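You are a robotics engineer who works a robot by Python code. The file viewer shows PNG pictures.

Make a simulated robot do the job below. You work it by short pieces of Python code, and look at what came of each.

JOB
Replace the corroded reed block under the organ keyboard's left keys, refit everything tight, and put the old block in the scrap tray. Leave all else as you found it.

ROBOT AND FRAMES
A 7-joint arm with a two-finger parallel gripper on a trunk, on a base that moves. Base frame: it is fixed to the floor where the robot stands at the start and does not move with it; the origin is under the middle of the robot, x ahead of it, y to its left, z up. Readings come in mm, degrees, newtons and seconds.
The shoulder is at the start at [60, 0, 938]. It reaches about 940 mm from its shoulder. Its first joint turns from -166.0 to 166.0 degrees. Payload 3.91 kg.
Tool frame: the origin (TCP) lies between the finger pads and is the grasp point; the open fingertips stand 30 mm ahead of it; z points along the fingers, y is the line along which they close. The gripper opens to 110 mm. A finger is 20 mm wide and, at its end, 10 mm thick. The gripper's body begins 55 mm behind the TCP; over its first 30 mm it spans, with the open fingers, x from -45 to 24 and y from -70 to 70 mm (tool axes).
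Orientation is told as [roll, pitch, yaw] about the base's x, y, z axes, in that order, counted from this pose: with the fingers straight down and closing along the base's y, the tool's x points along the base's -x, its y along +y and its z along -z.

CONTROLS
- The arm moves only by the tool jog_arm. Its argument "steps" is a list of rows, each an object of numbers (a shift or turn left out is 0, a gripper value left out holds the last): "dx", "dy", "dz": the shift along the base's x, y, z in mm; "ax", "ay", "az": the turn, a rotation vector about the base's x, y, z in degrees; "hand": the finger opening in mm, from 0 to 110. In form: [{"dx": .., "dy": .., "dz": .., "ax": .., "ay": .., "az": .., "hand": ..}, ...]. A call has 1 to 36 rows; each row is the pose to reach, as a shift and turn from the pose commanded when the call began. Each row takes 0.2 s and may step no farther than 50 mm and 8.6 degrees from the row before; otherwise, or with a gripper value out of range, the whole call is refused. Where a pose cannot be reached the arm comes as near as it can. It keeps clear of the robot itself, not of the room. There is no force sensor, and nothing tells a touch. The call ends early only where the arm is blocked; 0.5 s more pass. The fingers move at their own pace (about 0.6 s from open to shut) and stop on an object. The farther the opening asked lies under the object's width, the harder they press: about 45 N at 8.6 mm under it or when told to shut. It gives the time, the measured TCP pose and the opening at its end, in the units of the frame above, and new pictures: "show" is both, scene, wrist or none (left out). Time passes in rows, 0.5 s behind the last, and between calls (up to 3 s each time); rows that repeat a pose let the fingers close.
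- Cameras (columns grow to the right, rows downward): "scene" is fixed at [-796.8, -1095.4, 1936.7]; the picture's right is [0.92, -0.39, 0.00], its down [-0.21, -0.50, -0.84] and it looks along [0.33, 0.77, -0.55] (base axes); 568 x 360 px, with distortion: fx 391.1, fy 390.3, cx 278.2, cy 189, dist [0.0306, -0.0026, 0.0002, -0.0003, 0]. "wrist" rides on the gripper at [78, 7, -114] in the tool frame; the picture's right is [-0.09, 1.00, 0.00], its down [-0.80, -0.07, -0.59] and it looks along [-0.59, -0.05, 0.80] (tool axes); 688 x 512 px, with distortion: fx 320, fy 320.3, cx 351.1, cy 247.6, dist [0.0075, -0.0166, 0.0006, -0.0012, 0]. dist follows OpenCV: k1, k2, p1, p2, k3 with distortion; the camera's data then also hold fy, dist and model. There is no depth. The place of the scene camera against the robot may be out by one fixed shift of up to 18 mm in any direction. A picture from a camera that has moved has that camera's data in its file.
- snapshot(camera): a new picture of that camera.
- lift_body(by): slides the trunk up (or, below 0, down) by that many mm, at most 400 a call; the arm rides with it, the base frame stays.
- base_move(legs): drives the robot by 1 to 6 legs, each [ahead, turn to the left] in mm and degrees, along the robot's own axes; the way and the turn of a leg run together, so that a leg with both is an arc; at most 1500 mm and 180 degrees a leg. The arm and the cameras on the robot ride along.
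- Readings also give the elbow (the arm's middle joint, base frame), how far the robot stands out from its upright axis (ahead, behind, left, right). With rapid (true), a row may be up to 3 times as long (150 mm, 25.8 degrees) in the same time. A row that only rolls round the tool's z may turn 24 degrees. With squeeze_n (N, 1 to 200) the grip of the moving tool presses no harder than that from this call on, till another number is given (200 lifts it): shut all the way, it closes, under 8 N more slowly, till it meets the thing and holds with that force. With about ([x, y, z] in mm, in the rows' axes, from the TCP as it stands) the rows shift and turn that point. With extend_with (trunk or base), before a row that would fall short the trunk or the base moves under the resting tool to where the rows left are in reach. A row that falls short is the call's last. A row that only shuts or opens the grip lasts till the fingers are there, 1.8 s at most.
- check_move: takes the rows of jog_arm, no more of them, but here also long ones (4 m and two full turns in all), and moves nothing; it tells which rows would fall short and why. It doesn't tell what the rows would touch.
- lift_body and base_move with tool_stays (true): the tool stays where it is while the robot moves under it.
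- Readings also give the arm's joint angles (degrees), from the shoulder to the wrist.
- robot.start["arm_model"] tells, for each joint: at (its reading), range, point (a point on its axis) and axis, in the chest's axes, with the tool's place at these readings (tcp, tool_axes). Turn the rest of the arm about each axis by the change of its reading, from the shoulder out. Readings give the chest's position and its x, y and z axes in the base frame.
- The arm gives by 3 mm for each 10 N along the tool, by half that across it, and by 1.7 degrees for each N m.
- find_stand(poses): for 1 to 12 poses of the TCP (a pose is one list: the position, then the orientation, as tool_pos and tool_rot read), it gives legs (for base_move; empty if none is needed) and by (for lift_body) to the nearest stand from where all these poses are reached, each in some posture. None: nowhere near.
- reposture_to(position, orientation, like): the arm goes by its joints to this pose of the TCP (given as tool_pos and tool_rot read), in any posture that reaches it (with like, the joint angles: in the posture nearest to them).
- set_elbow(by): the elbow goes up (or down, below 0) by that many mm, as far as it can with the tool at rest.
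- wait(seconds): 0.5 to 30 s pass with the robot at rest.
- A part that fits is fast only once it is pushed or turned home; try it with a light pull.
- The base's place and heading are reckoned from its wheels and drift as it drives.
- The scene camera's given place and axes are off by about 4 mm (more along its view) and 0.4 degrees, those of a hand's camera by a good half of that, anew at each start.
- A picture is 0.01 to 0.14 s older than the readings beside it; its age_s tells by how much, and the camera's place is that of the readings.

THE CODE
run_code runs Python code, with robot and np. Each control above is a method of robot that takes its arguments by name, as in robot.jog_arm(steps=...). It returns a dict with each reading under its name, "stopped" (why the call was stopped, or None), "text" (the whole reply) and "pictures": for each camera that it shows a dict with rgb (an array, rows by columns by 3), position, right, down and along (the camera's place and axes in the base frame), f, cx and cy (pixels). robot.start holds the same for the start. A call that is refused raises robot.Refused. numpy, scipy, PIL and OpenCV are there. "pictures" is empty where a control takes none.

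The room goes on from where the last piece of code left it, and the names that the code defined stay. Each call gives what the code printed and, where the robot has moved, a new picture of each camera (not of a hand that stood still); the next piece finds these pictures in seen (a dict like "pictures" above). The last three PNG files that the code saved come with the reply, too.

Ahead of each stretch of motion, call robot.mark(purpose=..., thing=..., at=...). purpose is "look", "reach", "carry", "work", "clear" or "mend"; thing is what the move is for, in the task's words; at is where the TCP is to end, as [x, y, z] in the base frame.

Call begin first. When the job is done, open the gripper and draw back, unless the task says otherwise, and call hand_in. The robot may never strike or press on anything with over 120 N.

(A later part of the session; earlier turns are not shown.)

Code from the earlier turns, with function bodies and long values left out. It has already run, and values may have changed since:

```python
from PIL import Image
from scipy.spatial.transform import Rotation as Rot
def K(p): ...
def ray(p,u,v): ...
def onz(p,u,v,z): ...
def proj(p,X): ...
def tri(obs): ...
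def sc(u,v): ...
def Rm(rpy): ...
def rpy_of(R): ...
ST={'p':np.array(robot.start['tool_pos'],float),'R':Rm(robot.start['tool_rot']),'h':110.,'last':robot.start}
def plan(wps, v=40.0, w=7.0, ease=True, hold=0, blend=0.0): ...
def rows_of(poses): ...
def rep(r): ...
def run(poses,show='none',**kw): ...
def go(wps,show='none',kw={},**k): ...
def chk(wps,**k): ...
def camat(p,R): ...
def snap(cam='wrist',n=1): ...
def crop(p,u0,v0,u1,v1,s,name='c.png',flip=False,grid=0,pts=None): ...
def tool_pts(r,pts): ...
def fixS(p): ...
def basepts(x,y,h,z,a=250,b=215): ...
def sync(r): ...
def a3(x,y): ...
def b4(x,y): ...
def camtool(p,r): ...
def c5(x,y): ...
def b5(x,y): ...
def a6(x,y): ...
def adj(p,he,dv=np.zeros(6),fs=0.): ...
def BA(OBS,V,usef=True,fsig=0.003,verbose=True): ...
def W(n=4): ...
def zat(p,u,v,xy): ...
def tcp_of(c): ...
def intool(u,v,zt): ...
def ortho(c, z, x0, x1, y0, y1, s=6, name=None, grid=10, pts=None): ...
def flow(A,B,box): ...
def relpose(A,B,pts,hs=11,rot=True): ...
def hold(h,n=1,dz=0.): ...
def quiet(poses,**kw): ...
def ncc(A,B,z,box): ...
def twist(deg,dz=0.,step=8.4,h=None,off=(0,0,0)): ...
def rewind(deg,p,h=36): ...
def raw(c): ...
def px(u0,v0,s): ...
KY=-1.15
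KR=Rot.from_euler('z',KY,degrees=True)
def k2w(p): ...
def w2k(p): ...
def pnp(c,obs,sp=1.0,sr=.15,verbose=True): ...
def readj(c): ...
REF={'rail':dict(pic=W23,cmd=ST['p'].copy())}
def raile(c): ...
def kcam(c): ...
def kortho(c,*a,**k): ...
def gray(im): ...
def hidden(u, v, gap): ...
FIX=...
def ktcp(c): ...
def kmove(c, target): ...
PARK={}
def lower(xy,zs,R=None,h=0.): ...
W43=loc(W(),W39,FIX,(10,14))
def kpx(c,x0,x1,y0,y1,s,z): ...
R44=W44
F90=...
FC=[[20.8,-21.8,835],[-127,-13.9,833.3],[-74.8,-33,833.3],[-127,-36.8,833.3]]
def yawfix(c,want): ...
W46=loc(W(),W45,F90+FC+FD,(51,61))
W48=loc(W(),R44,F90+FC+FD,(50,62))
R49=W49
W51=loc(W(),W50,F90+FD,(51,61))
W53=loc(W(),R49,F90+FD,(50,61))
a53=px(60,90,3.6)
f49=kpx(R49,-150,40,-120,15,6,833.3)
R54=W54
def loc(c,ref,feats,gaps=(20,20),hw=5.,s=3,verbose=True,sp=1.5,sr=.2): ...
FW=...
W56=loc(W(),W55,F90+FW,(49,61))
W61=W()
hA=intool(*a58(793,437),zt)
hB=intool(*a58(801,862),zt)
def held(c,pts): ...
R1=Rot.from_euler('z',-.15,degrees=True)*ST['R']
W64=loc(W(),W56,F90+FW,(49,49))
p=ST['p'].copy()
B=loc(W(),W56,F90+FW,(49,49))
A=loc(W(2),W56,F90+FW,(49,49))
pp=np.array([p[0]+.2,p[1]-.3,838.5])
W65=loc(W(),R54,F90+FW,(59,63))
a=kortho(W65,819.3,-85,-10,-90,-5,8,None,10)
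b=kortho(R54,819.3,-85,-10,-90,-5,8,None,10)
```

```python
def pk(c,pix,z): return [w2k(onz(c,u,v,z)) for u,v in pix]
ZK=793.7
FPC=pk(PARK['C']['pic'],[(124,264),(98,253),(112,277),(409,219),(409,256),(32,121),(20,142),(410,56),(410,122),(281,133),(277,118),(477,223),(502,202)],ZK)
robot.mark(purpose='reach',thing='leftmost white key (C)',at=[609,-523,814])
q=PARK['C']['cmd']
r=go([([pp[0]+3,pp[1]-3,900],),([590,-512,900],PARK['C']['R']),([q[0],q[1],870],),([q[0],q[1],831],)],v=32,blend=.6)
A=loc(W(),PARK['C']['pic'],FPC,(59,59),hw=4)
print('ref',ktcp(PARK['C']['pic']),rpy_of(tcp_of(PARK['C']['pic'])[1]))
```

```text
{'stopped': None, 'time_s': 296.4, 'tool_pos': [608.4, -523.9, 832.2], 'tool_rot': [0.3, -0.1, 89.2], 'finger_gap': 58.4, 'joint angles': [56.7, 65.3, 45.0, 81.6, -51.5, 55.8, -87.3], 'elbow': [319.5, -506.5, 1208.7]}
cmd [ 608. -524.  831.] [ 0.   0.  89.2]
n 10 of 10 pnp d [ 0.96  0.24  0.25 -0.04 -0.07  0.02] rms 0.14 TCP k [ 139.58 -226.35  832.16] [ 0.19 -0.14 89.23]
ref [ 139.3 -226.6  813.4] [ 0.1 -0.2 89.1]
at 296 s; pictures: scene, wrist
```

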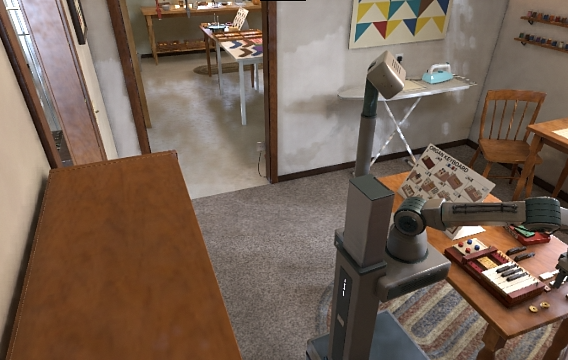

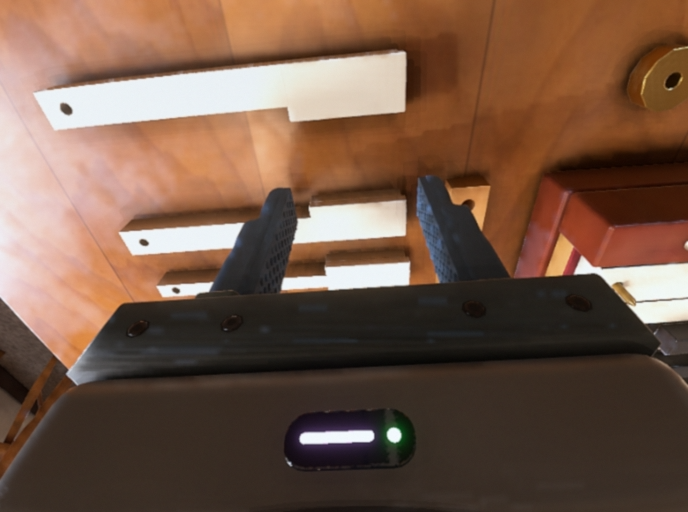

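```python
p1=kmove(A,[139.0,-226.3,813.2]);ps=plan([(p1,)],v=6);r=run(ps+[(p1,ST['R'],0.)])
G=W();print(flow(W53,G,(114,256,134,272)),flow(PARK['C']['held'],G,(400,210,418,230)))
assert 48.5<r['finger_gap']<52
robot.mark(purpose='carry',thing='leftmost white key (C)',at=[*k2w([-100.4,-42.3,853])])
u=REF['C']['upcmd']
r=go([(ST['p']+[0,0,50],),([585,-510,908],),([u[0]+20,u[1]-18,908],),([u[0],u[1],898],),([u[0],u[1],888],),([u[0],u[1],883],)],v=28,blend=.6)
r=run(lower(u,(881.5,880.5)))
A=loc(W(),W53,F90+FW,(50,50));print(flow(W53,A,(114,256,134,272)))
crop(A,60,90,440,300,3.6,'a.png',grid=10,pts=[a53(*p) for p in((233,627),(1259,465),(1259,598),(133,587))])
```

```text
{'stopped': None, 'time_s': 298.8, 'tool_pos': [609.6, -522.9, 813.5], 'tool_rot': [0.2, -0.1, 89.2], 'finger_gap': 49.7, 'joint angles': [56.2, 66.7, 43.7, 81.4, -52.3, 54.1, -86.9], 'elbow': [324.1, -506.7, 1201.1]}
cmd [ 607.4 -523.9  812. ] [ 0.   0.  89.2]
[0.55, 0.1, 1.0] [0.19, 1.2, 1.0]
{'stopped': None, 'time_s': 302.6, 'tool_pos': [372.1, -334.8, 884.8], 'tool_rot': [0.2, -0.1, 89.2], 'finger_gap': 49.7, 'joint angles': [64.4, 31.1, 47.7, 143.1, -57.1, 27.3, -56.1], 'elbow': [221.4, -404.7, 1388.1]}
cmd [ 372.3 -334.4  883. ] [ 0.   0.  89.2]
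{'stopped': None, 'time_s': 303.3, 'tool_pos': [371.5, -335.2, 882.4], 'tool_rot': [0.2, -0.1, 89.2], 'finger_gap': 49.7, 'joint angles': [63.8, 31.4, 46.9, 143.1, -58.0, 26.9, -55.3], 'elbow': [224.1, -406.8, 1388.4]}
cmd [ 372.3 -334.4  880.5] [ 0.   0.  89.2]
n 19 of 21 pnp d [-0.71 -0.93  0.53  0.03  0.19 -0.3 ] rms 0.23 TCP k [-101.91  -42.9   882.76] [ 0.33 -0.21 89.01]
[0.59, 0.04, 1.0]
at 303 s; pictures: scene, wrist, a.png
```

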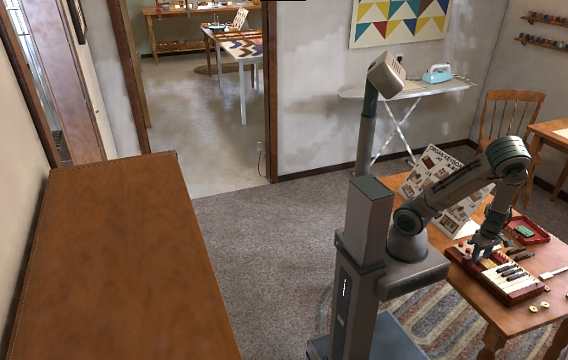

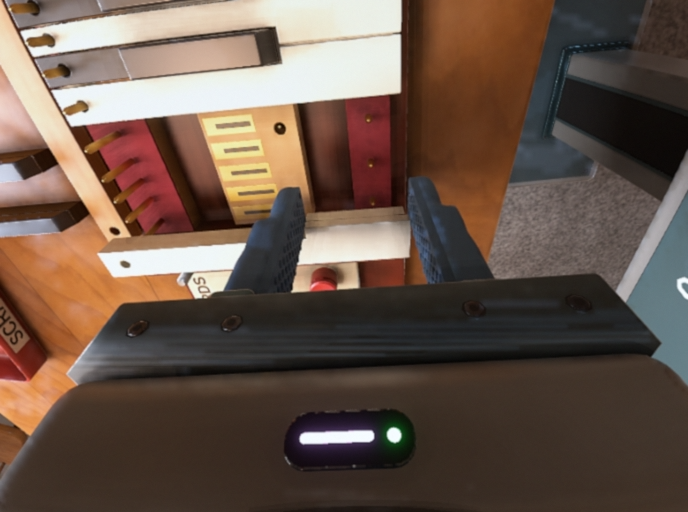

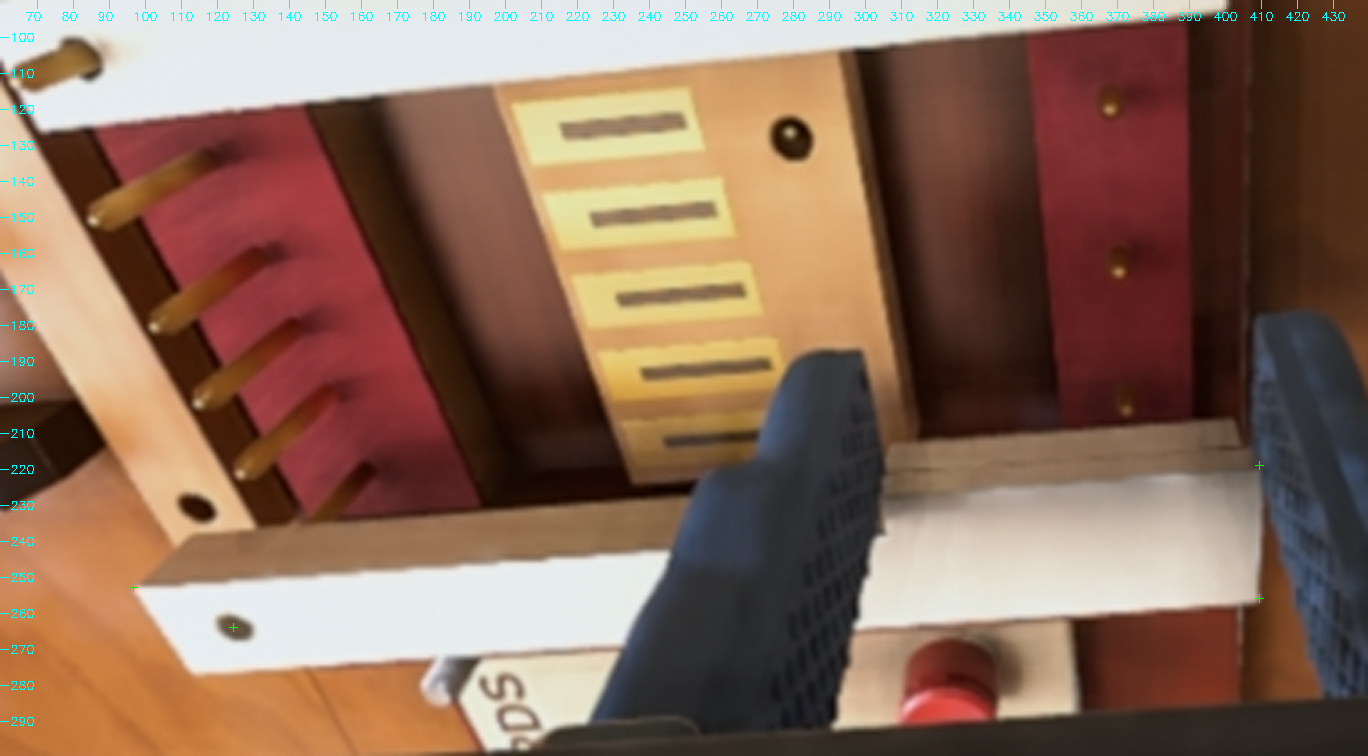

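```python
def fitd(c,cur,tgt):
    # shift and turn of the hand (about the TCP) that take cur to tgt; keyboard frame
    t=ktcp(c)[:2];a=np.array(cur)[:,:2]-t;b=np.array(tgt)[:,:2]-t
    a0,b0=a-a.mean(0),b-b.mean(0);th=np.arctan2((a0[:,0]*b0[:,1]-a0[:,1]*b0[:,0]).sum(),(a0*b0).sum())
    Rz=np.array([[np.cos(th),-np.sin(th)],[np.sin(th),np.cos(th)]]);d=b.mean(0)-Rz@a.mean(0)
    with np.printoptions(precision=2): print('now',np.array(cur).round(2).tolist(),'want',np.array(tgt).round(2).tolist(),'-> d',d,'yaw',np.degrees(th).round(2))
    return KR.apply([d[0],d[1],0]),np.degrees(th)
def Zr(a): return Rot.from_euler('z',a,degrees=True)*ST['R']
zC=852.97-833.3
h0=np.array(a53(233,627));f0=np.array(a53(1259,531))
seatC=held(W51,[intool(*h0,zC),intool(*f0,zC)])
seat0=[w2k(onz(R49,*f49(221,117),833.3)),w2k(onz(R49,*f49(240,999),833.3))];print('seated, held',seatC,'seated, free',seat0)
inC=[intool(*(h0+[.59,.04]),zC),intool(*(f0+[.19,1.2]),zC)]
tgtC=np.array([[20.7,-21.9,833.3],seatC[1]]);tgtC[0,:2]=seatC[0,:2]
d,a=fitd(A,held(A,inC),tgtC)
```

```text
seated, held [[  21.5  -21.6  832.9]
 [-125.7  -25.6  833.5]] seated, free [array([ 20.5, -21.8, 833.3]), array([-126.5,  -25. ,  833.3])]
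now [[19.52, -21.51, 862.46], [-127.48, -25.12, 863.31]] want [[21.53, -21.6, 833.3], [-125.66, -25.62, 833.51]] -> d [ 1.97 -0.42] yaw 0.16
at 303 s; pictures: none, as the robot has not moved
```

```python
p=ST['p']+[0.8,-0.2,0]
r=go([(p-[0,0,1.5],Zr(.05)),(p-[0,0,10],)],v=2)
B=loc(W(),W53,F90+FW,(50,50));print(flow(A,B,(114,256,134,272)),held(B,inC))
crop(B,80,170,440,300,3.6,'a.png',grid=10)
```

```text
{'stopped': None, 'time_s': 304.8, 'tool_pos': [374.1, -332.8, 873.1], 'tool_rot': [0.2, -0.1, 89.2], 'finger_gap': 49.7, 'joint angles': [61.2, 32.7, 44.2, 142.8, -60.8, 25.8, -52.5], 'elbow': [236.4, -409.5, 1378.3]}
cmd [ 373.1 -334.6  870.5] [ 0.   0.  89.3]
n 16 of 18 pnp d [-0.68  0.7  -0.67  0.05  0.17 -0.23] rms 0.18 TCP k [-100.1   -42.57  872.92] [ 0.33 -0.13 88.99]
[0.02, 0.01, 1.0] [[  21.3  -21.2  852.6]
 [-125.7  -24.8  853.4]]
at 305 s; pictures: scene, wrist, a.png
```

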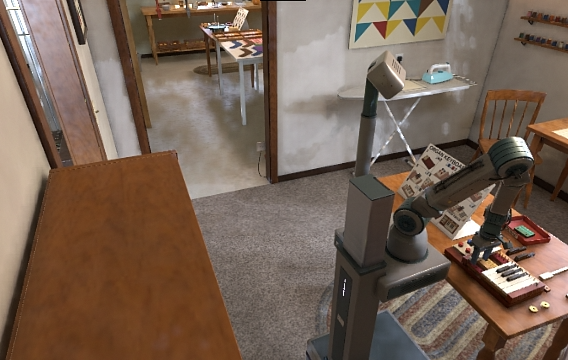

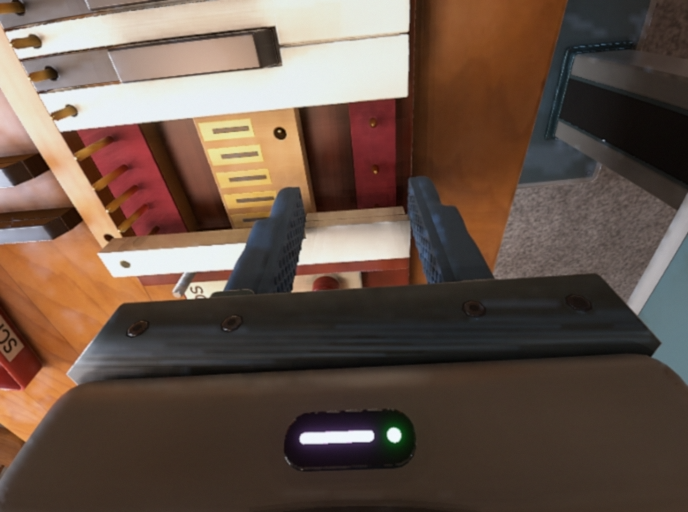

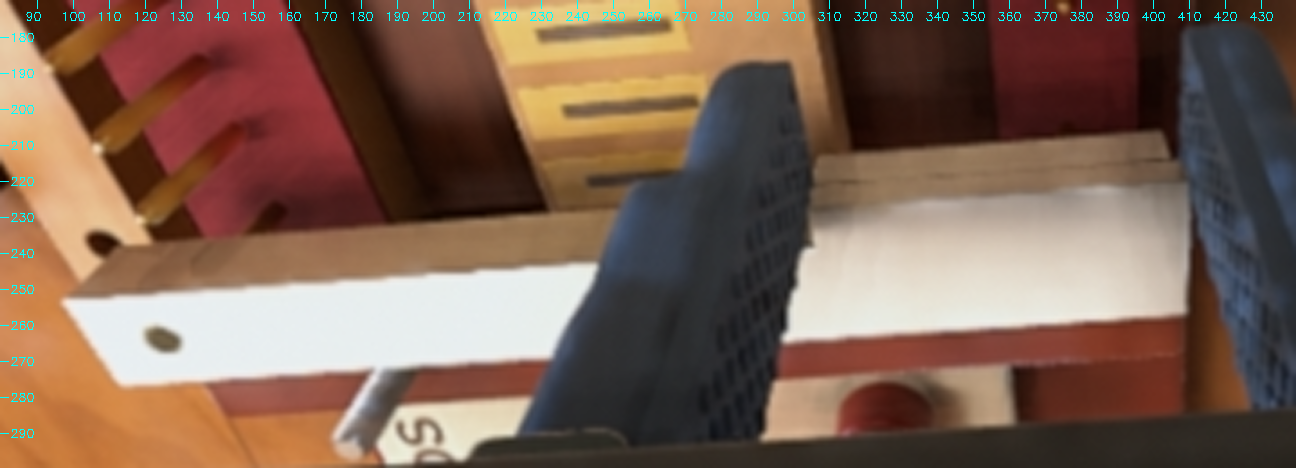

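```python
robot.mark(purpose='work',thing='leftmost white key (C)',at=[*k2w([-100.4,-42.9,853])])
p=ST['p']+[-0.4,-0.4,0]
r=go([([p[0],p[1],866],),([p[0],p[1],849.0],)],v=3.2)
B2=loc(W(),W51,F90+FW,(50,50));print(flow(B,B2,(400,212,416,230)),held(B2,inC))
crop(B2,80,170,440,300,3.6,'a.png',grid=10)
```

```text
{'stopped': None, 'time_s': 306.8, 'tool_pos': [373.3, -334.7, 852.4], 'tool_rot': [0.2, -0.1, 89.3], 'finger_gap': 49.7, 'joint angles': [56.7, 35.1, 38.7, 142.7, -67.2, 23.2, -47.0], 'elbow': [256.0, -411.0, 1369.3]}
cmd [ 372.7 -335.   849. ] [ 0.   0.  89.3]
n 14 of 16 pnp d [-0.67  0.94 -1.07 -0.05  0.03 -0.16] rms 0.13 TCP k [-100.71  -43.2   853.07] [ 0.17 -0.14 89.12]
[0.33, -0.13, 0.97] [[  20.7  -21.6  833.1]
 [-126.3  -25.5  833.5]]
at 307 s; pictures: scene, wrist, a.png
```

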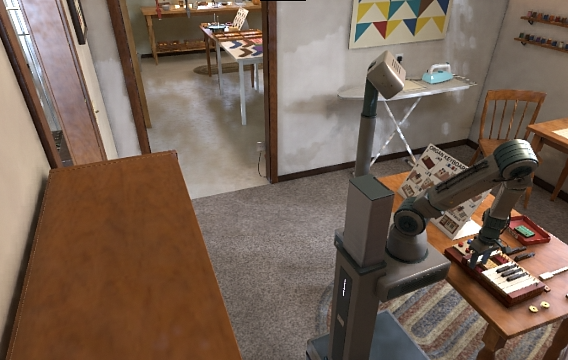

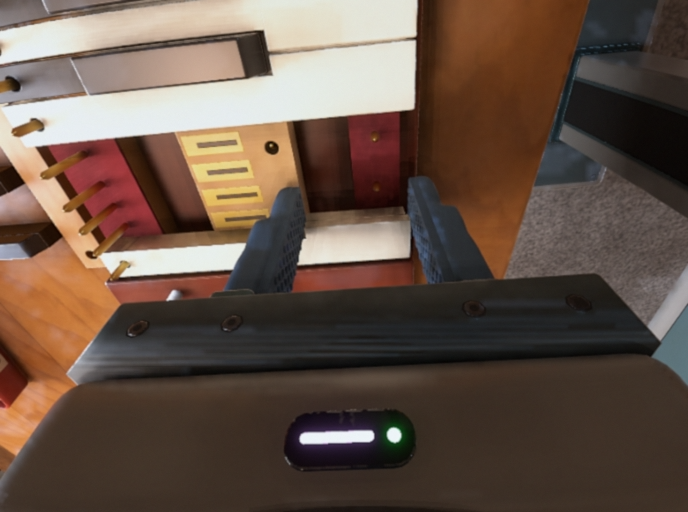

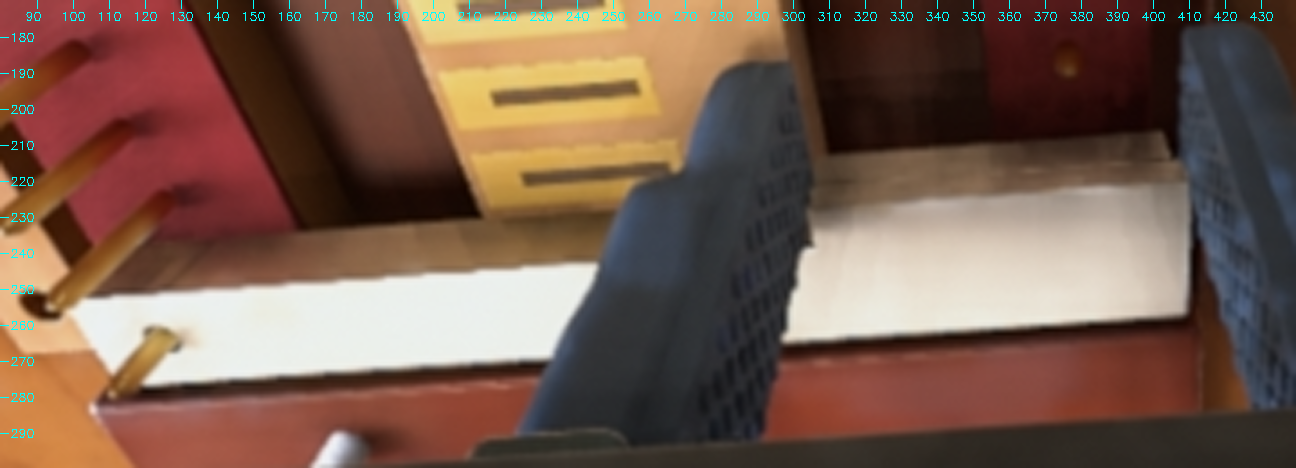

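```python
robot.mark(purpose='clear',thing='leftmost white key (C)',at=[*k2w([-100.4,-44,895])])
pp=np.array([p[0],p[1],850.7])
quiet([(pp,ST['R'],0.),(pp,ST['R'],59.),(pp,ST['R'],59.)])
A=loc(W(2),W51,F90+FW,(59,50));crop(A,80,170,440,300,3.6,'a.png',grid=10)
FPE=pk(PARK['E']['pic'],[(83,194),(51,180),(72,211),(411,149),(410,197),(299,205)],ZK)+pk(PARK['E']['pic'],[(102,60),(200,120),(510,100)],780)
robot.mark(purpose='reach',thing='right one of the left white keys (E)',at=[610,-555,814])
q=PARK['E']['cmd']
r=go([([pp[0],pp[1]-1,880],),([pp[0]+25,pp[1]-25,902],),([590,-540,900],PARK['E']['R']),([q[0],q[1],870],),([q[0],q[1],832],)],v=32,blend=.6)
A=loc(W(),PARK['E']['pic'],FPE,(59,60),hw=4)
print('ref',ktcp(PARK['E']['pic']),rpy_of(tcp_of(PARK['E']['pic'])[1]))
```

```text
n 14 of 16 pnp d [ 0.63 -0.26 -1.22 -0.17 -0.11 -0.25] rms 0.23 TCP k [-100.15  -42.86  851.34] [ 0.04 -0.18 89.11]
{'stopped': None, 'time_s': 311.5, 'tool_pos': [608.4, -555.8, 833.4], 'tool_rot': [0.3, -0.2, 89.4], 'finger_gap': 58.7, 'joint angles': [58.0, 67.1, 45.2, 76.8, -50.9, 57.9, -92.0], 'elbow': [317.3, -513.1, 1203.6]}
cmd [ 608. -556.  832.] [ 0.   0.  89.2]
n 5 of 6 pnp d [ 0.67  1.73 -1.13  0.05 -0.06 -0.13] rms 0.41 TCP k [ 140.86 -257.83  832.66] [ 0.07 -0.27 89.18]
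ref [ 140.5 -258.1  813.9] [-0.1 -0.3 89.1]
at 311 s; pictures: scene, wrist, a.png
```

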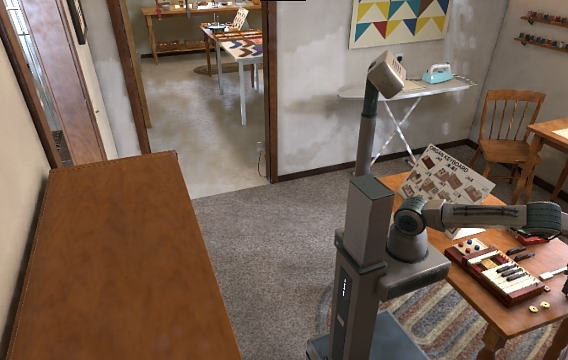

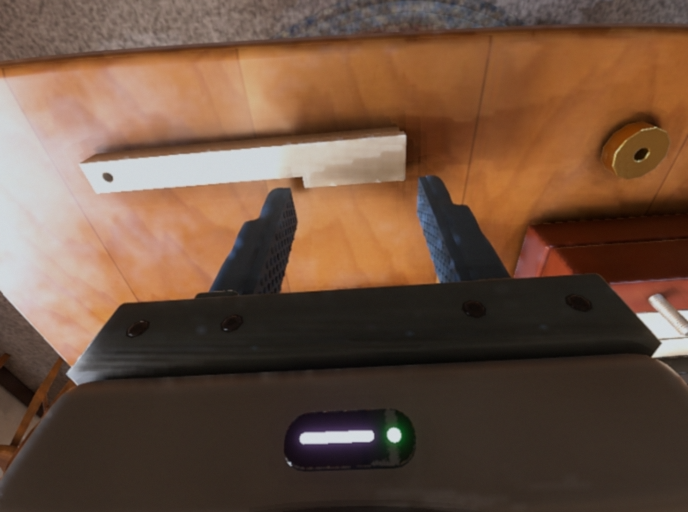

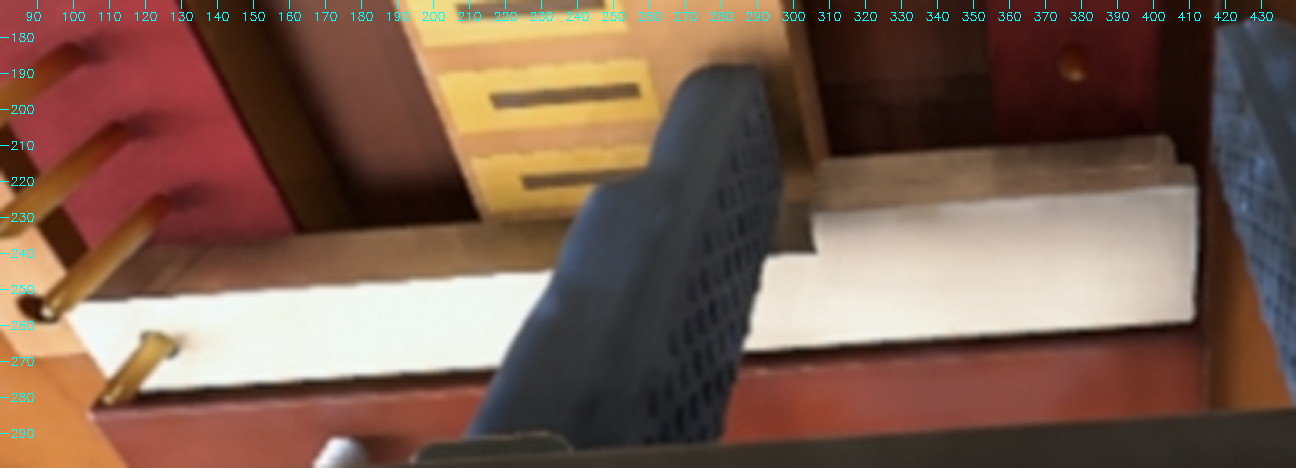

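```python
p1=kmove(A,[140.2,-257.6,814.0]);ps=plan([(p1,)],v=6);r=run(ps+[(p1,ST['R'],0.)])
G=W();print(flow(W48,G,(70,183,94,205)),flow(PARK['E']['held'],G,(400,140,418,160)))
assert 48.5<r['finger_gap']<52
robot.mark(purpose='carry',thing='right one of the left white keys (E)',at=[*k2w([-100.8,-56.8,854])])
u=REF['E']['upcmd']+[0,.6,0]
r=run(plan([(ST['p']+[0,0,50],),([585,-540,908],),([u[0]+20,u[1]-18,908],),([u[0],u[1],898],),([u[0],u[1],886],)],v=28,blend=.6)+lower(u,(883.5,882,881.2)))
A=loc(W(),W48,F90+FW+FC,(50,50));fh=flow(W48,A,(70,183,94,205));ff=flow(W48,A,(402,140,418,160));print(fh,ff)
a48=px(30,130,3.3)
crop(A,30,130,450,290,3.3,'a.png',grid=10,pts=[a48(*p) for p in((173,211),(1262,63),(66,163),(137,269))])
```

```text
{'stopped': None, 'time_s': 313.7, 'tool_pos': [608.1, -555.0, 814.6], 'tool_rot': [0.2, -0.2, 89.4], 'finger_gap': 50.1, 'joint angles': [57.6, 68.5, 44.1, 76.8, -51.6, 56.1, -91.6], 'elbow': [321.4, -514.8, 1187.9]}
cmd [ 607.3 -555.8  813.3] [ 0.   0.  89.2]
[0.51, -1.95, 1.0] [-0.21, -1.99, 1.0]
{'stopped': None, 'time_s': 317.6, 'tool_pos': [373.9, -347.8, 881.7], 'tool_rot': [0.2, -0.2, 89.4], 'finger_gap': 50.1, 'joint angles': [66.1, 32.1, 47.1, 142.1, -57.6, 27.5, -58.3], 'elbow': [215.5, -414.2, 1381.9]}
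cmd [ 372.5 -348.7  881.2] [ 0.   0.  89.2]
n 19 of 24 pnp d [-0.65  0.97 -0.4  -0.09 -0.05 -0.25] rms 0.15 TCP k [-100.67  -56.2   882.47] [ 0.08 -0.19 89.07]
[0.31, -2.02, 1.0] [-0.34, -1.88, 1.0]
at 318 s; pictures: scene, wrist, a.png
```

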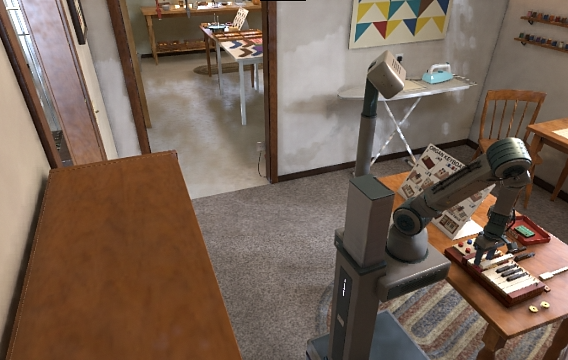

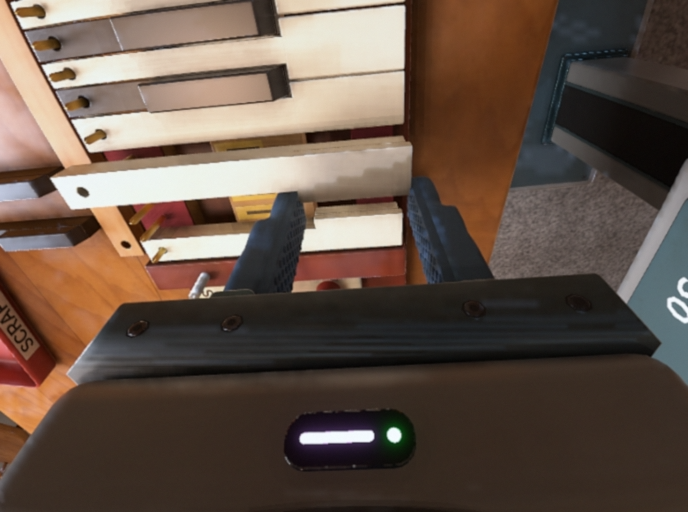

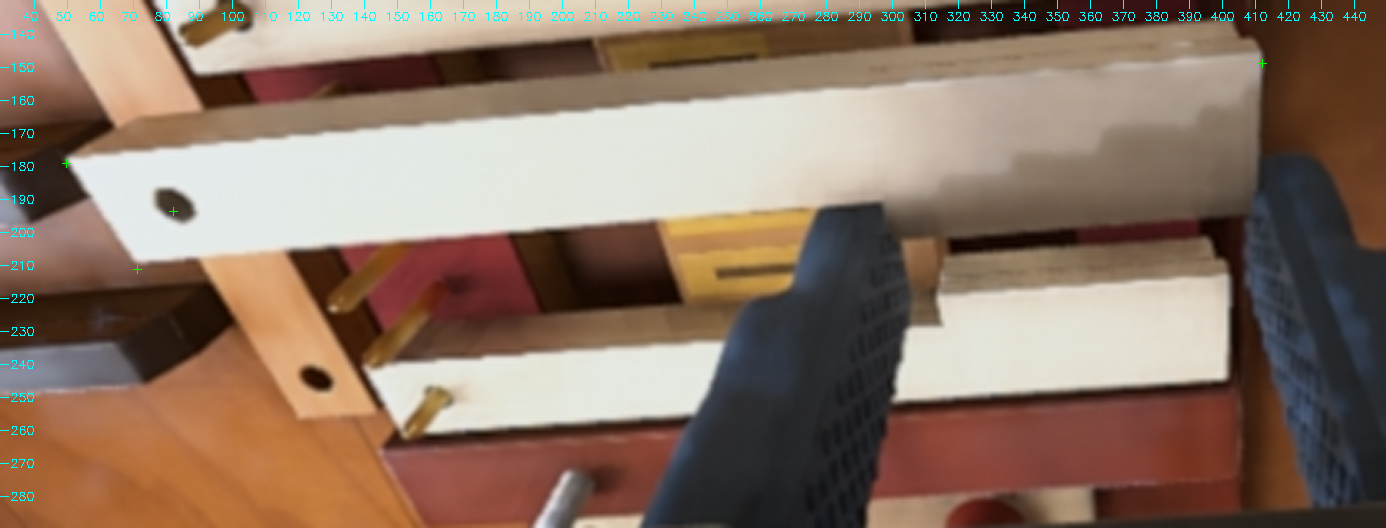

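```python
zE=853.89-833.3
h0=np.array(a48(173,211));f0=np.array(a48(1262,63))
seatE=held(W46,[intool(*h0,zE),intool(*f0,zE)]);print('seated held',seatE)
inE=[intool(*(h0+fh[:2]),zE+.25),intool(*(f0+ff[:2]),zE+.25)]
tgtE=seatE+[[-.4,.55,0],[-.4,.3,0]]
d,a=fitd(A,held(A,inE),tgtE)
p=ST['p']+d
r=go([(p-[0,0,1.5],Zr(a)),(p-[0,0,10],)],v=2)
B=loc(W(),W48,F90+FW+FC,(50,50));print(flow(A,B,(70,181,94,203)),held(B,inE))
```

```text
seated held [[  21.1  -76.   833.5]
 [-126.2  -83.7  833.2]]
now [[20.56, -75.55, 861.39], [-126.21, -83.4, 861.58]] want [[20.74, -75.42, 833.46], [-126.64, -83.37, 833.21]] -> d [-0.14  0.06] yaw 0.03
{'stopped': None, 'time_s': 319.3, 'tool_pos': [373.0, -348.5, 872.5], 'tool_rot': [0.2, -0.2, 89.4], 'finger_gap': 50.1, 'joint angles': [63.9, 33.2, 44.3, 142.0, -60.6, 26.2, -55.8], 'elbow': [226.3, -417.6, 1383.5]}
cmd [ 372.3 -348.6  871.2] [ 0.   0.  89.2]
n 15 of 18 pnp d [-0.24 -1.4  -0.42 -0.13  0.06 -0.36] rms 0.21 TCP k [-100.56  -56.84  872.6 ] [ 0.08 -0.11 89.05]
[0.03, 0.03, 1.0] [[  20.7  -76.3  851.6]
 [-126.1  -84.1  851.7]]
at 319 s; pictures: scene, wrist
```

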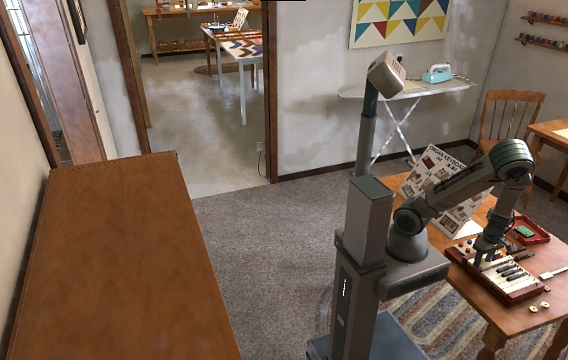

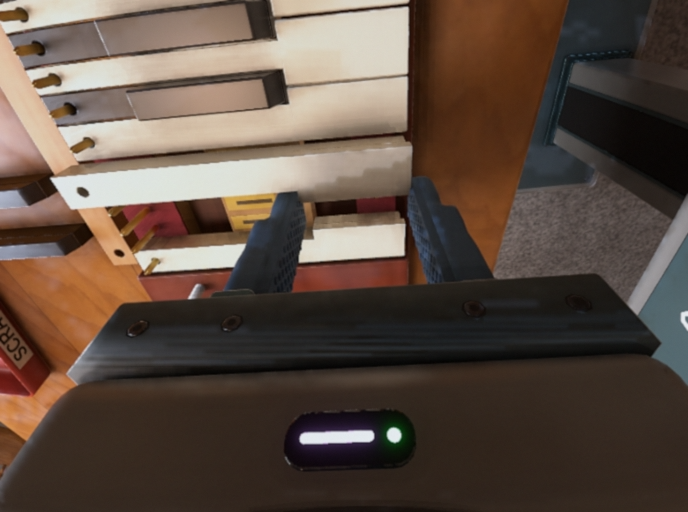

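```python
robot.mark(purpose='work',thing='right one of the left white keys (E)',at=[*k2w([-100.7,-56.1,854])])
p=ST['p']+[-0.1,0.9,0]
r=go([([p[0],p[1],869.5],),([p[0],p[1],850.8],)],v=3)
B2=loc(W(),W46,F90+FW+FC,(50,50));print(flow(B,B2,(402,140,418,160)),held(B2,inE))
crop(B2,30,130,450,290,3.3,'a.png',grid=10)
```

```text
{'stopped': None, 'time_s': 321.3, 'tool_pos': [374.1, -347.7, 855.2], 'tool_rot': [0.1, -0.1, 89.3], 'finger_gap': 50.1, 'joint angles': [59.4, 35.3, 39.3, 142.0, -66.4, 23.7, -50.0], 'elbow': [250.4, -417.5, 1373.0]}
cmd [ 372.2 -347.7  850.8] [ 0.   0.  89.2]
n 15 of 19 pnp d [-0.81  0.35 -0.15 -0.05  0.05 -0.2 ] rms 0.23 TCP k [-100.41  -55.37  854.79] [ 0.09 -0.21 88.99]
[-0.0, 1.16, 0.98] [[  20.8  -74.9  833.7]
 [-126.   -82.5  833.9]]
at 321 s; pictures: scene, wrist, a.png
```

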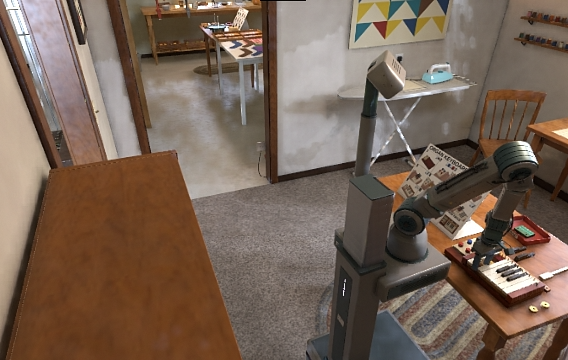

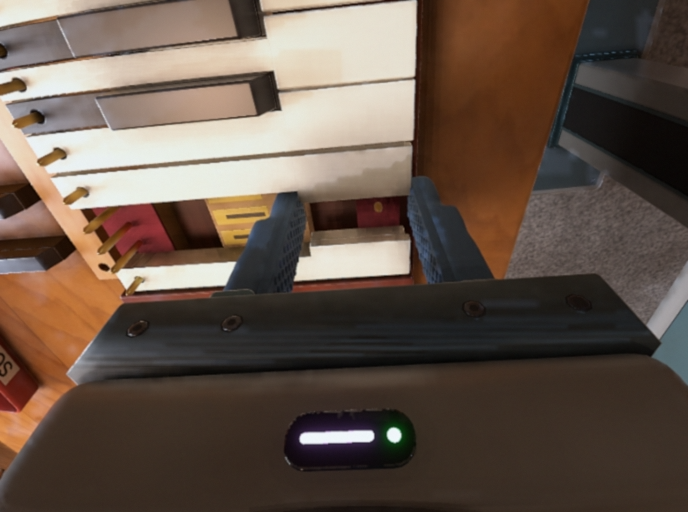

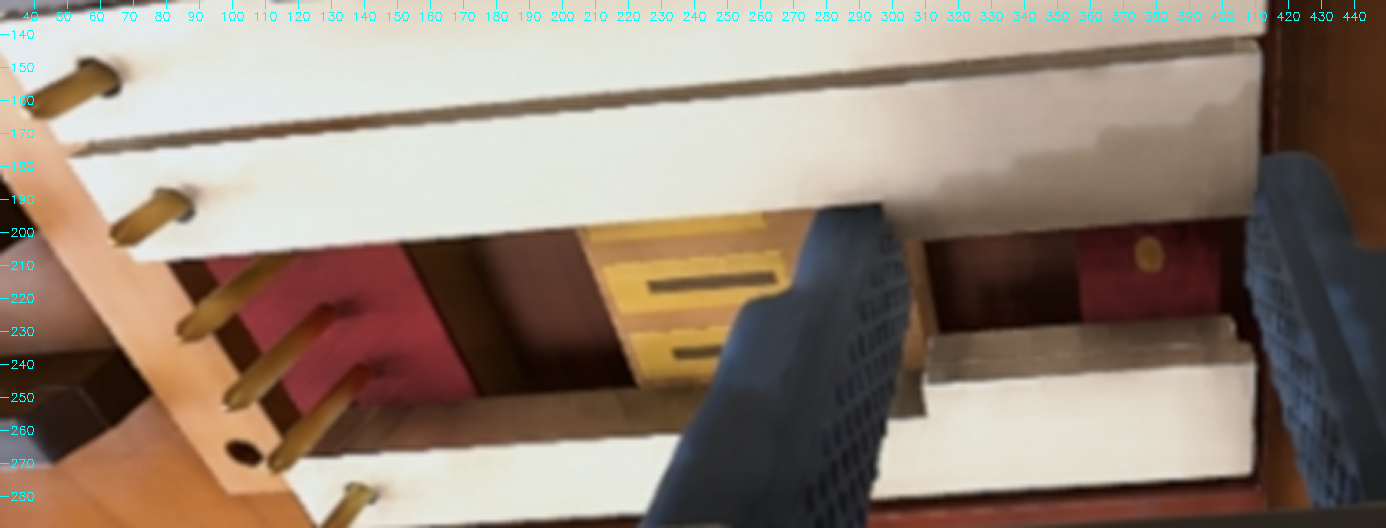

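```python
p=ST['p']+[-0.2,-1.2,0]
r=go([([p[0],p[1],852.6],Zr(.08))],v=1,ease=False)
B3=loc(W(),W46,F90+FW+FC,(50,50));print(held(B3,inE))
crop(B3,30,130,450,290,3.3,'a.png',grid=10)
```

```text
{'stopped': None, 'time_s': 322.0, 'tool_pos': [373.8, -348.1, 855.2], 'tool_rot': [0.2, -0.1, 89.4], 'finger_gap': 50.1, 'joint angles': [59.6, 35.2, 39.4, 142.0, -66.2, 23.7, -50.4], 'elbow': [245.8, -418.6, 1371.6]}
cmd [ 372.  -348.9  852.6] [ 0.   0.  89.3]
n 17 of 21 pnp d [-1.05 -0.58 -0.01 -0.06 -0.05 -0.21] rms 0.24 TCP k [-100.67  -55.75  854.59] [ 0.07 -0.17 89.05]
[[  20.6  -75.1  833.5]
 [-126.2  -82.9  833.7]]
at 322 s; pictures: scene, wrist, a.png
```

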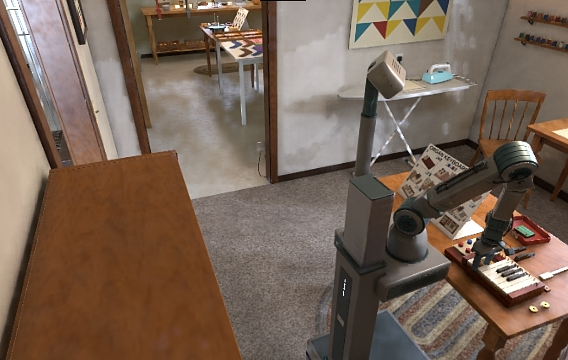

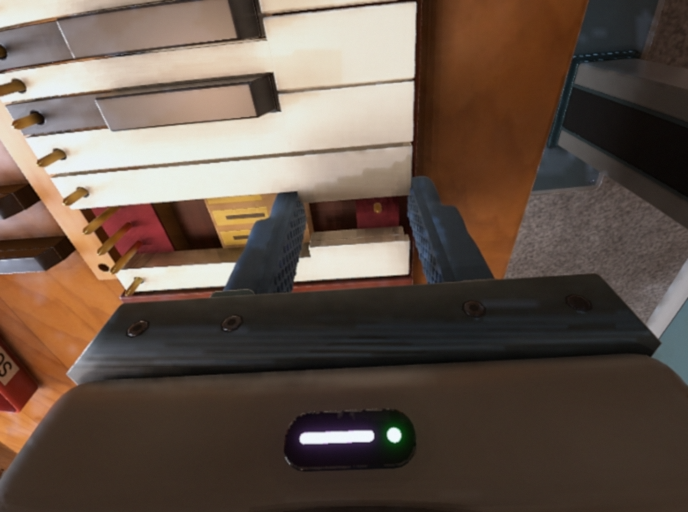

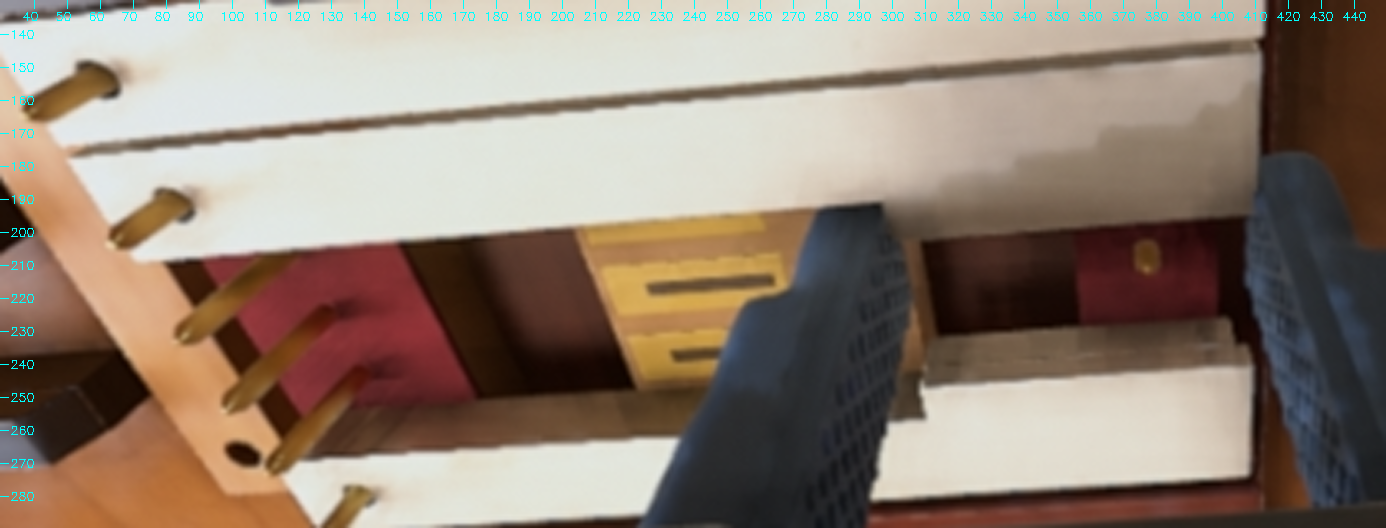

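```python
p=ST['p']+[0,-1.1,0.3]
r=go([(p,Zr(.05))],v=1,ease=False)
B3=loc(W(),W46,F90+FW+FC,(50,50));print(held(B3,inE))
robot.mark(purpose='clear',thing='right one of the left white keys (E)',at=[*k2w([-100.4,-55,876])])
quiet(hold(59,2))
r=go([(p+[0,.6,6],),(p+[0,1,22],)],v=9)
W66=loc(W(),R44,F90+FW,(59,62))
a=kortho(W66,833.3,-135,40,-100,0,7,None,10);b=kortho(R44,833.3,-135,40,-100,0,7,None,10)
Image.fromarray(np.hstack([a,b])).save('a.png')
```

```text
{'stopped': None, 'time_s': 322.6, 'tool_pos': [372.2, -348.4, 855.9], 'tool_rot': [0.1, -0.2, 89.4], 'finger_gap': 50.1, 'joint angles': [59.9, 35.2, 39.3, 142.1, -66.2, 23.6, -50.8], 'elbow': [243.6, -419.7, 1371.1]}
cmd [ 372.  -350.   852.9] [ 0.   0.  89.4]
n 17 of 21 pnp d [-0.65 -0.46 -0.57 -0.12 -0.02 -0.25] rms 0.19 TCP k [-101.54  -56.83  854.59] [ 0.   -0.22 89.07]
[[  19.7  -76.2  833.7]
 [-127.1  -84.   833.6]]
{'stopped': None, 'time_s': 324.9, 'tool_pos': [374.5, -347.9, 876.6], 'tool_rot': [0.1, -0.2, 89.4], 'finger_gap': 58.6, 'joint angles': [64.2, 32.6, 44.8, 142.1, -59.2, 26.3, -56.9], 'elbow': [227.1, -414.7, 1384.2]}
cmd [ 372.  -349.   874.9] [ 0.   0.  89.4]
n 19 of 24 pnp d [ 0.63  0.58 -0.8  -0.12 -0.02 -0.2 ] rms 0.16 TCP k [-100.3   -56.02  875.92] [-0.02 -0.19 89.1 ]
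at 325 s; pictures: scene, wrist, a.png
```

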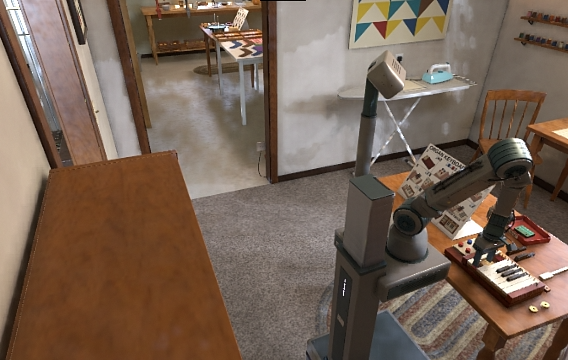

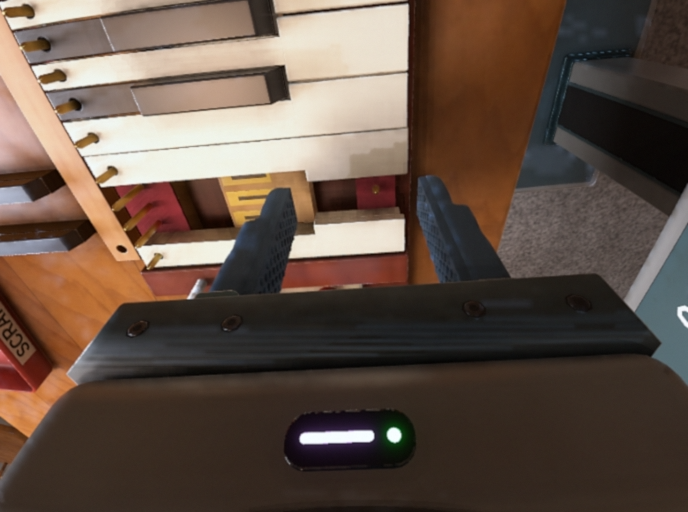

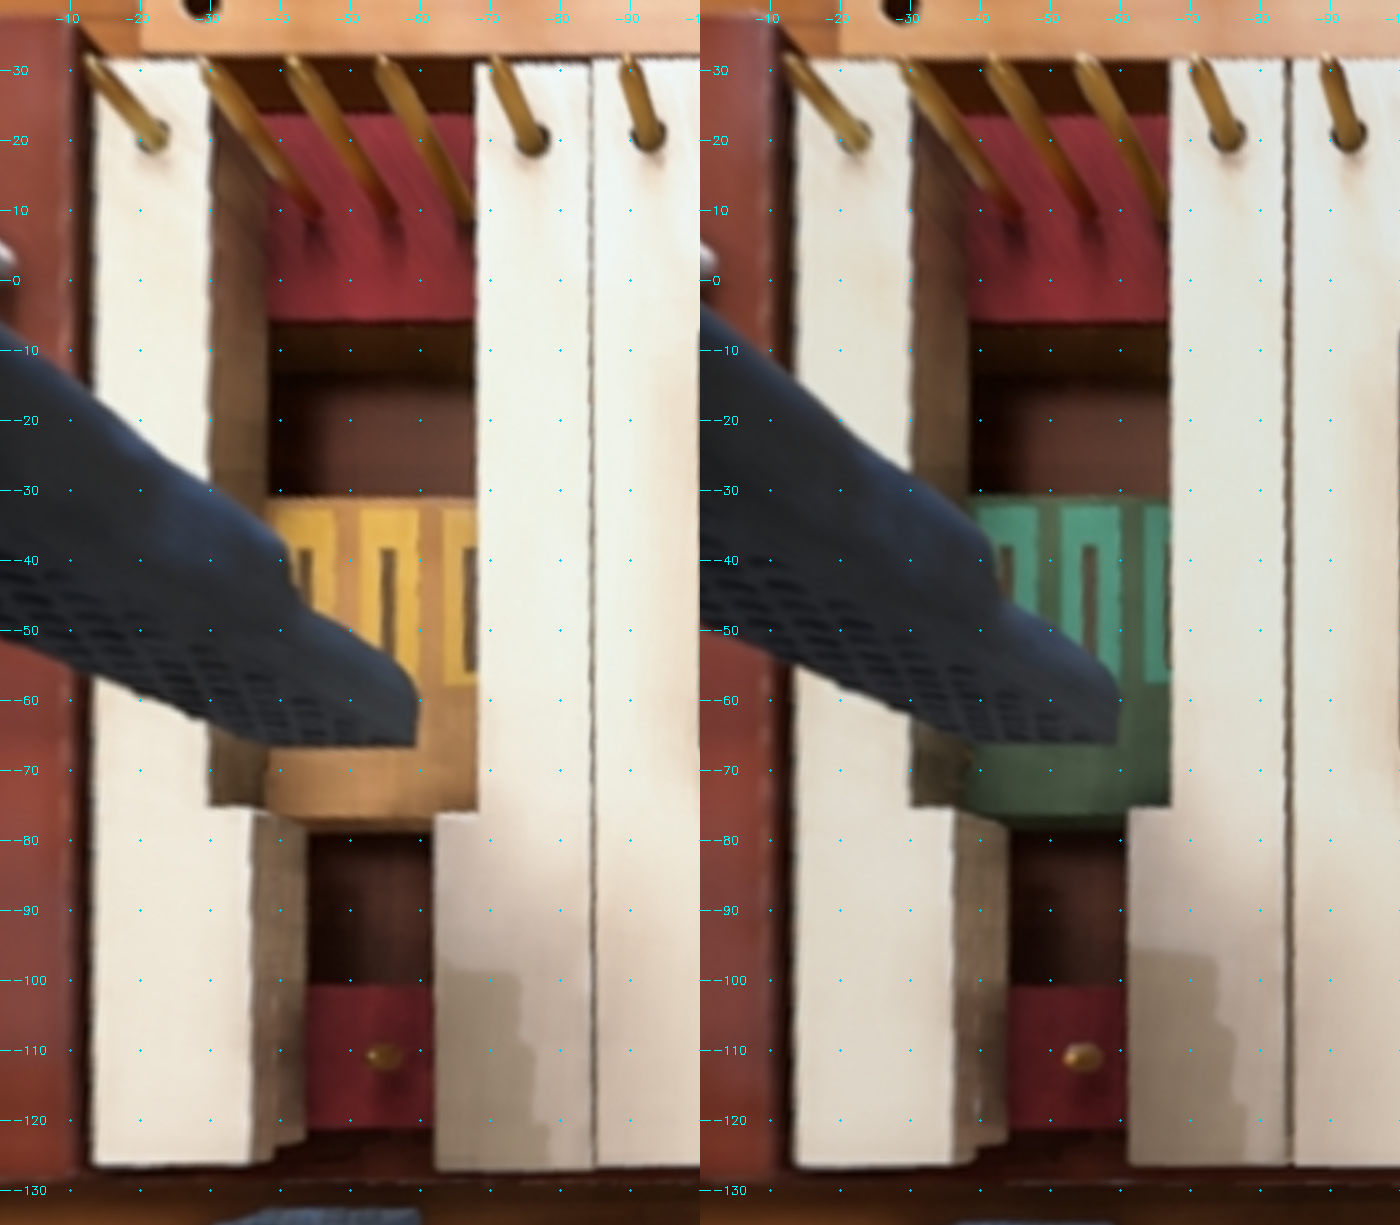

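```python
Y0=Rm([0,0,KY])
FPD=pk(PARK['D']['pic'],[(308,36),(373,30),(327,174),(379,170),(592,224),(575,240),(677,218)],ZK)+pk(PARK['D']['pic'],[(610,160),(650,165)],803)
robot.mark(purpose='reach',thing='middle white key (D)',at=[650,-466,815])
q=PARK['D']['cmd'];pp=ST['p']
r=go([([pp[0]+3,pp[1],898],[0,0,86]),([610,-450,905],[0,0,10],22),([q[0],q[1],870],Y0,20),([q[0],q[1],833],)],v=32,w=8.2,blend=.6)
A=loc(W(),PARK['D']['pic'],FPD,(20,20),hw=4)
print('ref',ktcp(PARK['D']['pic']),rpy_of(tcp_of(PARK['D']['pic'])[1]))
```

```text
{'stopped': None, 'time_s': 328.4, 'tool_pos': [649.9, -465.3, 833.5], 'tool_rot': [0.4, -0.1, -1.2], 'finger_gap': 19.5, 'joint angles': [39.6, 59.5, 26.4, 79.4, -30.5, 48.9, -2.7], 'elbow': [378.7, -428.1, 1240.2]}
cmd [ 648. -466.  833.] [ 0.   0.  -1.2]
n 5 of 6 pnp d [-0.07  0.58  2.09  0.05  0.1  -0.01] rms 0.15 TCP k [ 177.46 -168.5   835.27] [ 0.29  0.01 -1.26]
ref [ 178.8 -169.1  815.3] [ 0.  -0.3 -1.4]
at 328 s; pictures: scene, wrist
```

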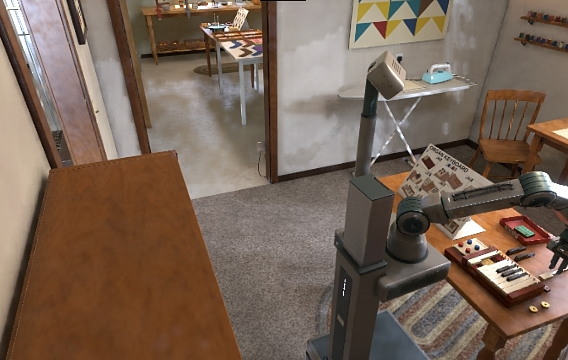

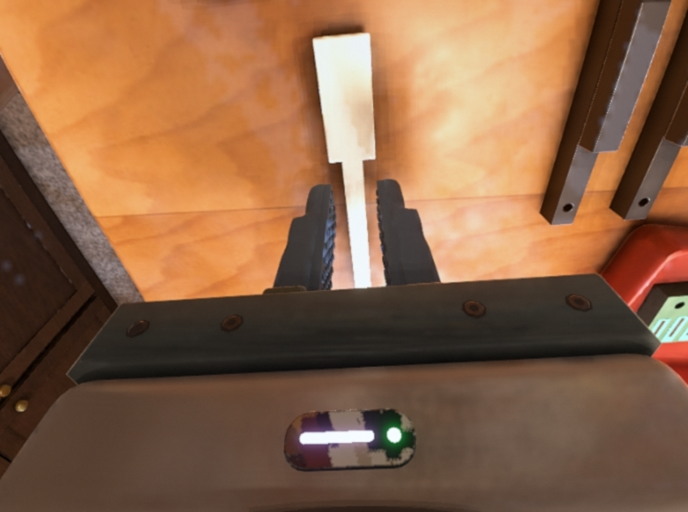

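```python
p1=kmove(A,[178.4,-168.7,816.0]);ps=plan([(p1,)],v=6);r=run(ps+[(p1,ST['R'],0.)])
G=W();H=PARK['D']['held']
bx=[(300,28,320,48),(362,24,382,44),(320,165,338,181),(366,162,384,178)]
print([flow(H,G,b) for b in bx])
assert 7.5<r['finger_gap']<10
robot.mark(purpose='carry',thing='middle white key (D)',at=[*k2w([-59,-49.3,854.4])])
u=REF['D']['upcmd']
r=run(plan([(ST['p']+[0,0,50],),([620,-455,908],),([u[0]+20,u[1]-10,908],),([u[0],u[1],898],),([u[0],u[1],887],)],v=28,blend=.6)+lower(u,(884.5,883,882.2)))
A=loc(W(),W43,FIX,(10,10))
crop(A,260,0,460,290,4,'a.png',grid=10);crop(G,260,0,460,290,4,'b.png',grid=10)
```

```text
{'stopped': None, 'time_s': 330.2, 'tool_pos': [650.1, -466.3, 815.8], 'tool_rot': [0.4, -0.1, -1.2], 'finger_gap': 8.8, 'joint angles': [39.1, 61.5, 25.6, 78.5, -30.9, 47.6, -2.7], 'elbow': [384.8, -428.8, 1227.4]}
cmd [ 648.9 -466.2  813.7] [ 0.   0.  -1.2]
[[0.64, -0.59, 1.0], [0.61, -0.91, 0.99], [0.31, -0.98, 1.0], [0.53, -1.48, 0.98]]
{'stopped': None, 'time_s': 334.1, 'tool_pos': [414.6, -340.4, 883.8], 'tool_rot': [0.4, -0.1, -1.2], 'finger_gap': 8.8, 'joint angles': [43.7, 28.0, 26.2, 135.8, -32.4, 22.6, 11.6], 'elbow': [262.8, -350.7, 1394.3]}
cmd [ 414.1 -341.3  882.2] [ 0.   0.  -1.2]
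n 23 of 23 pnp d [-0.24  0.28 -0.27  0.07  0.07  0.01] rms 0.18 TCP k [-58.91 -49.52 884.27] [ 0.33 -0.12 -1.18]
at 334 s; pictures: scene, wrist, a.png, b.png
```

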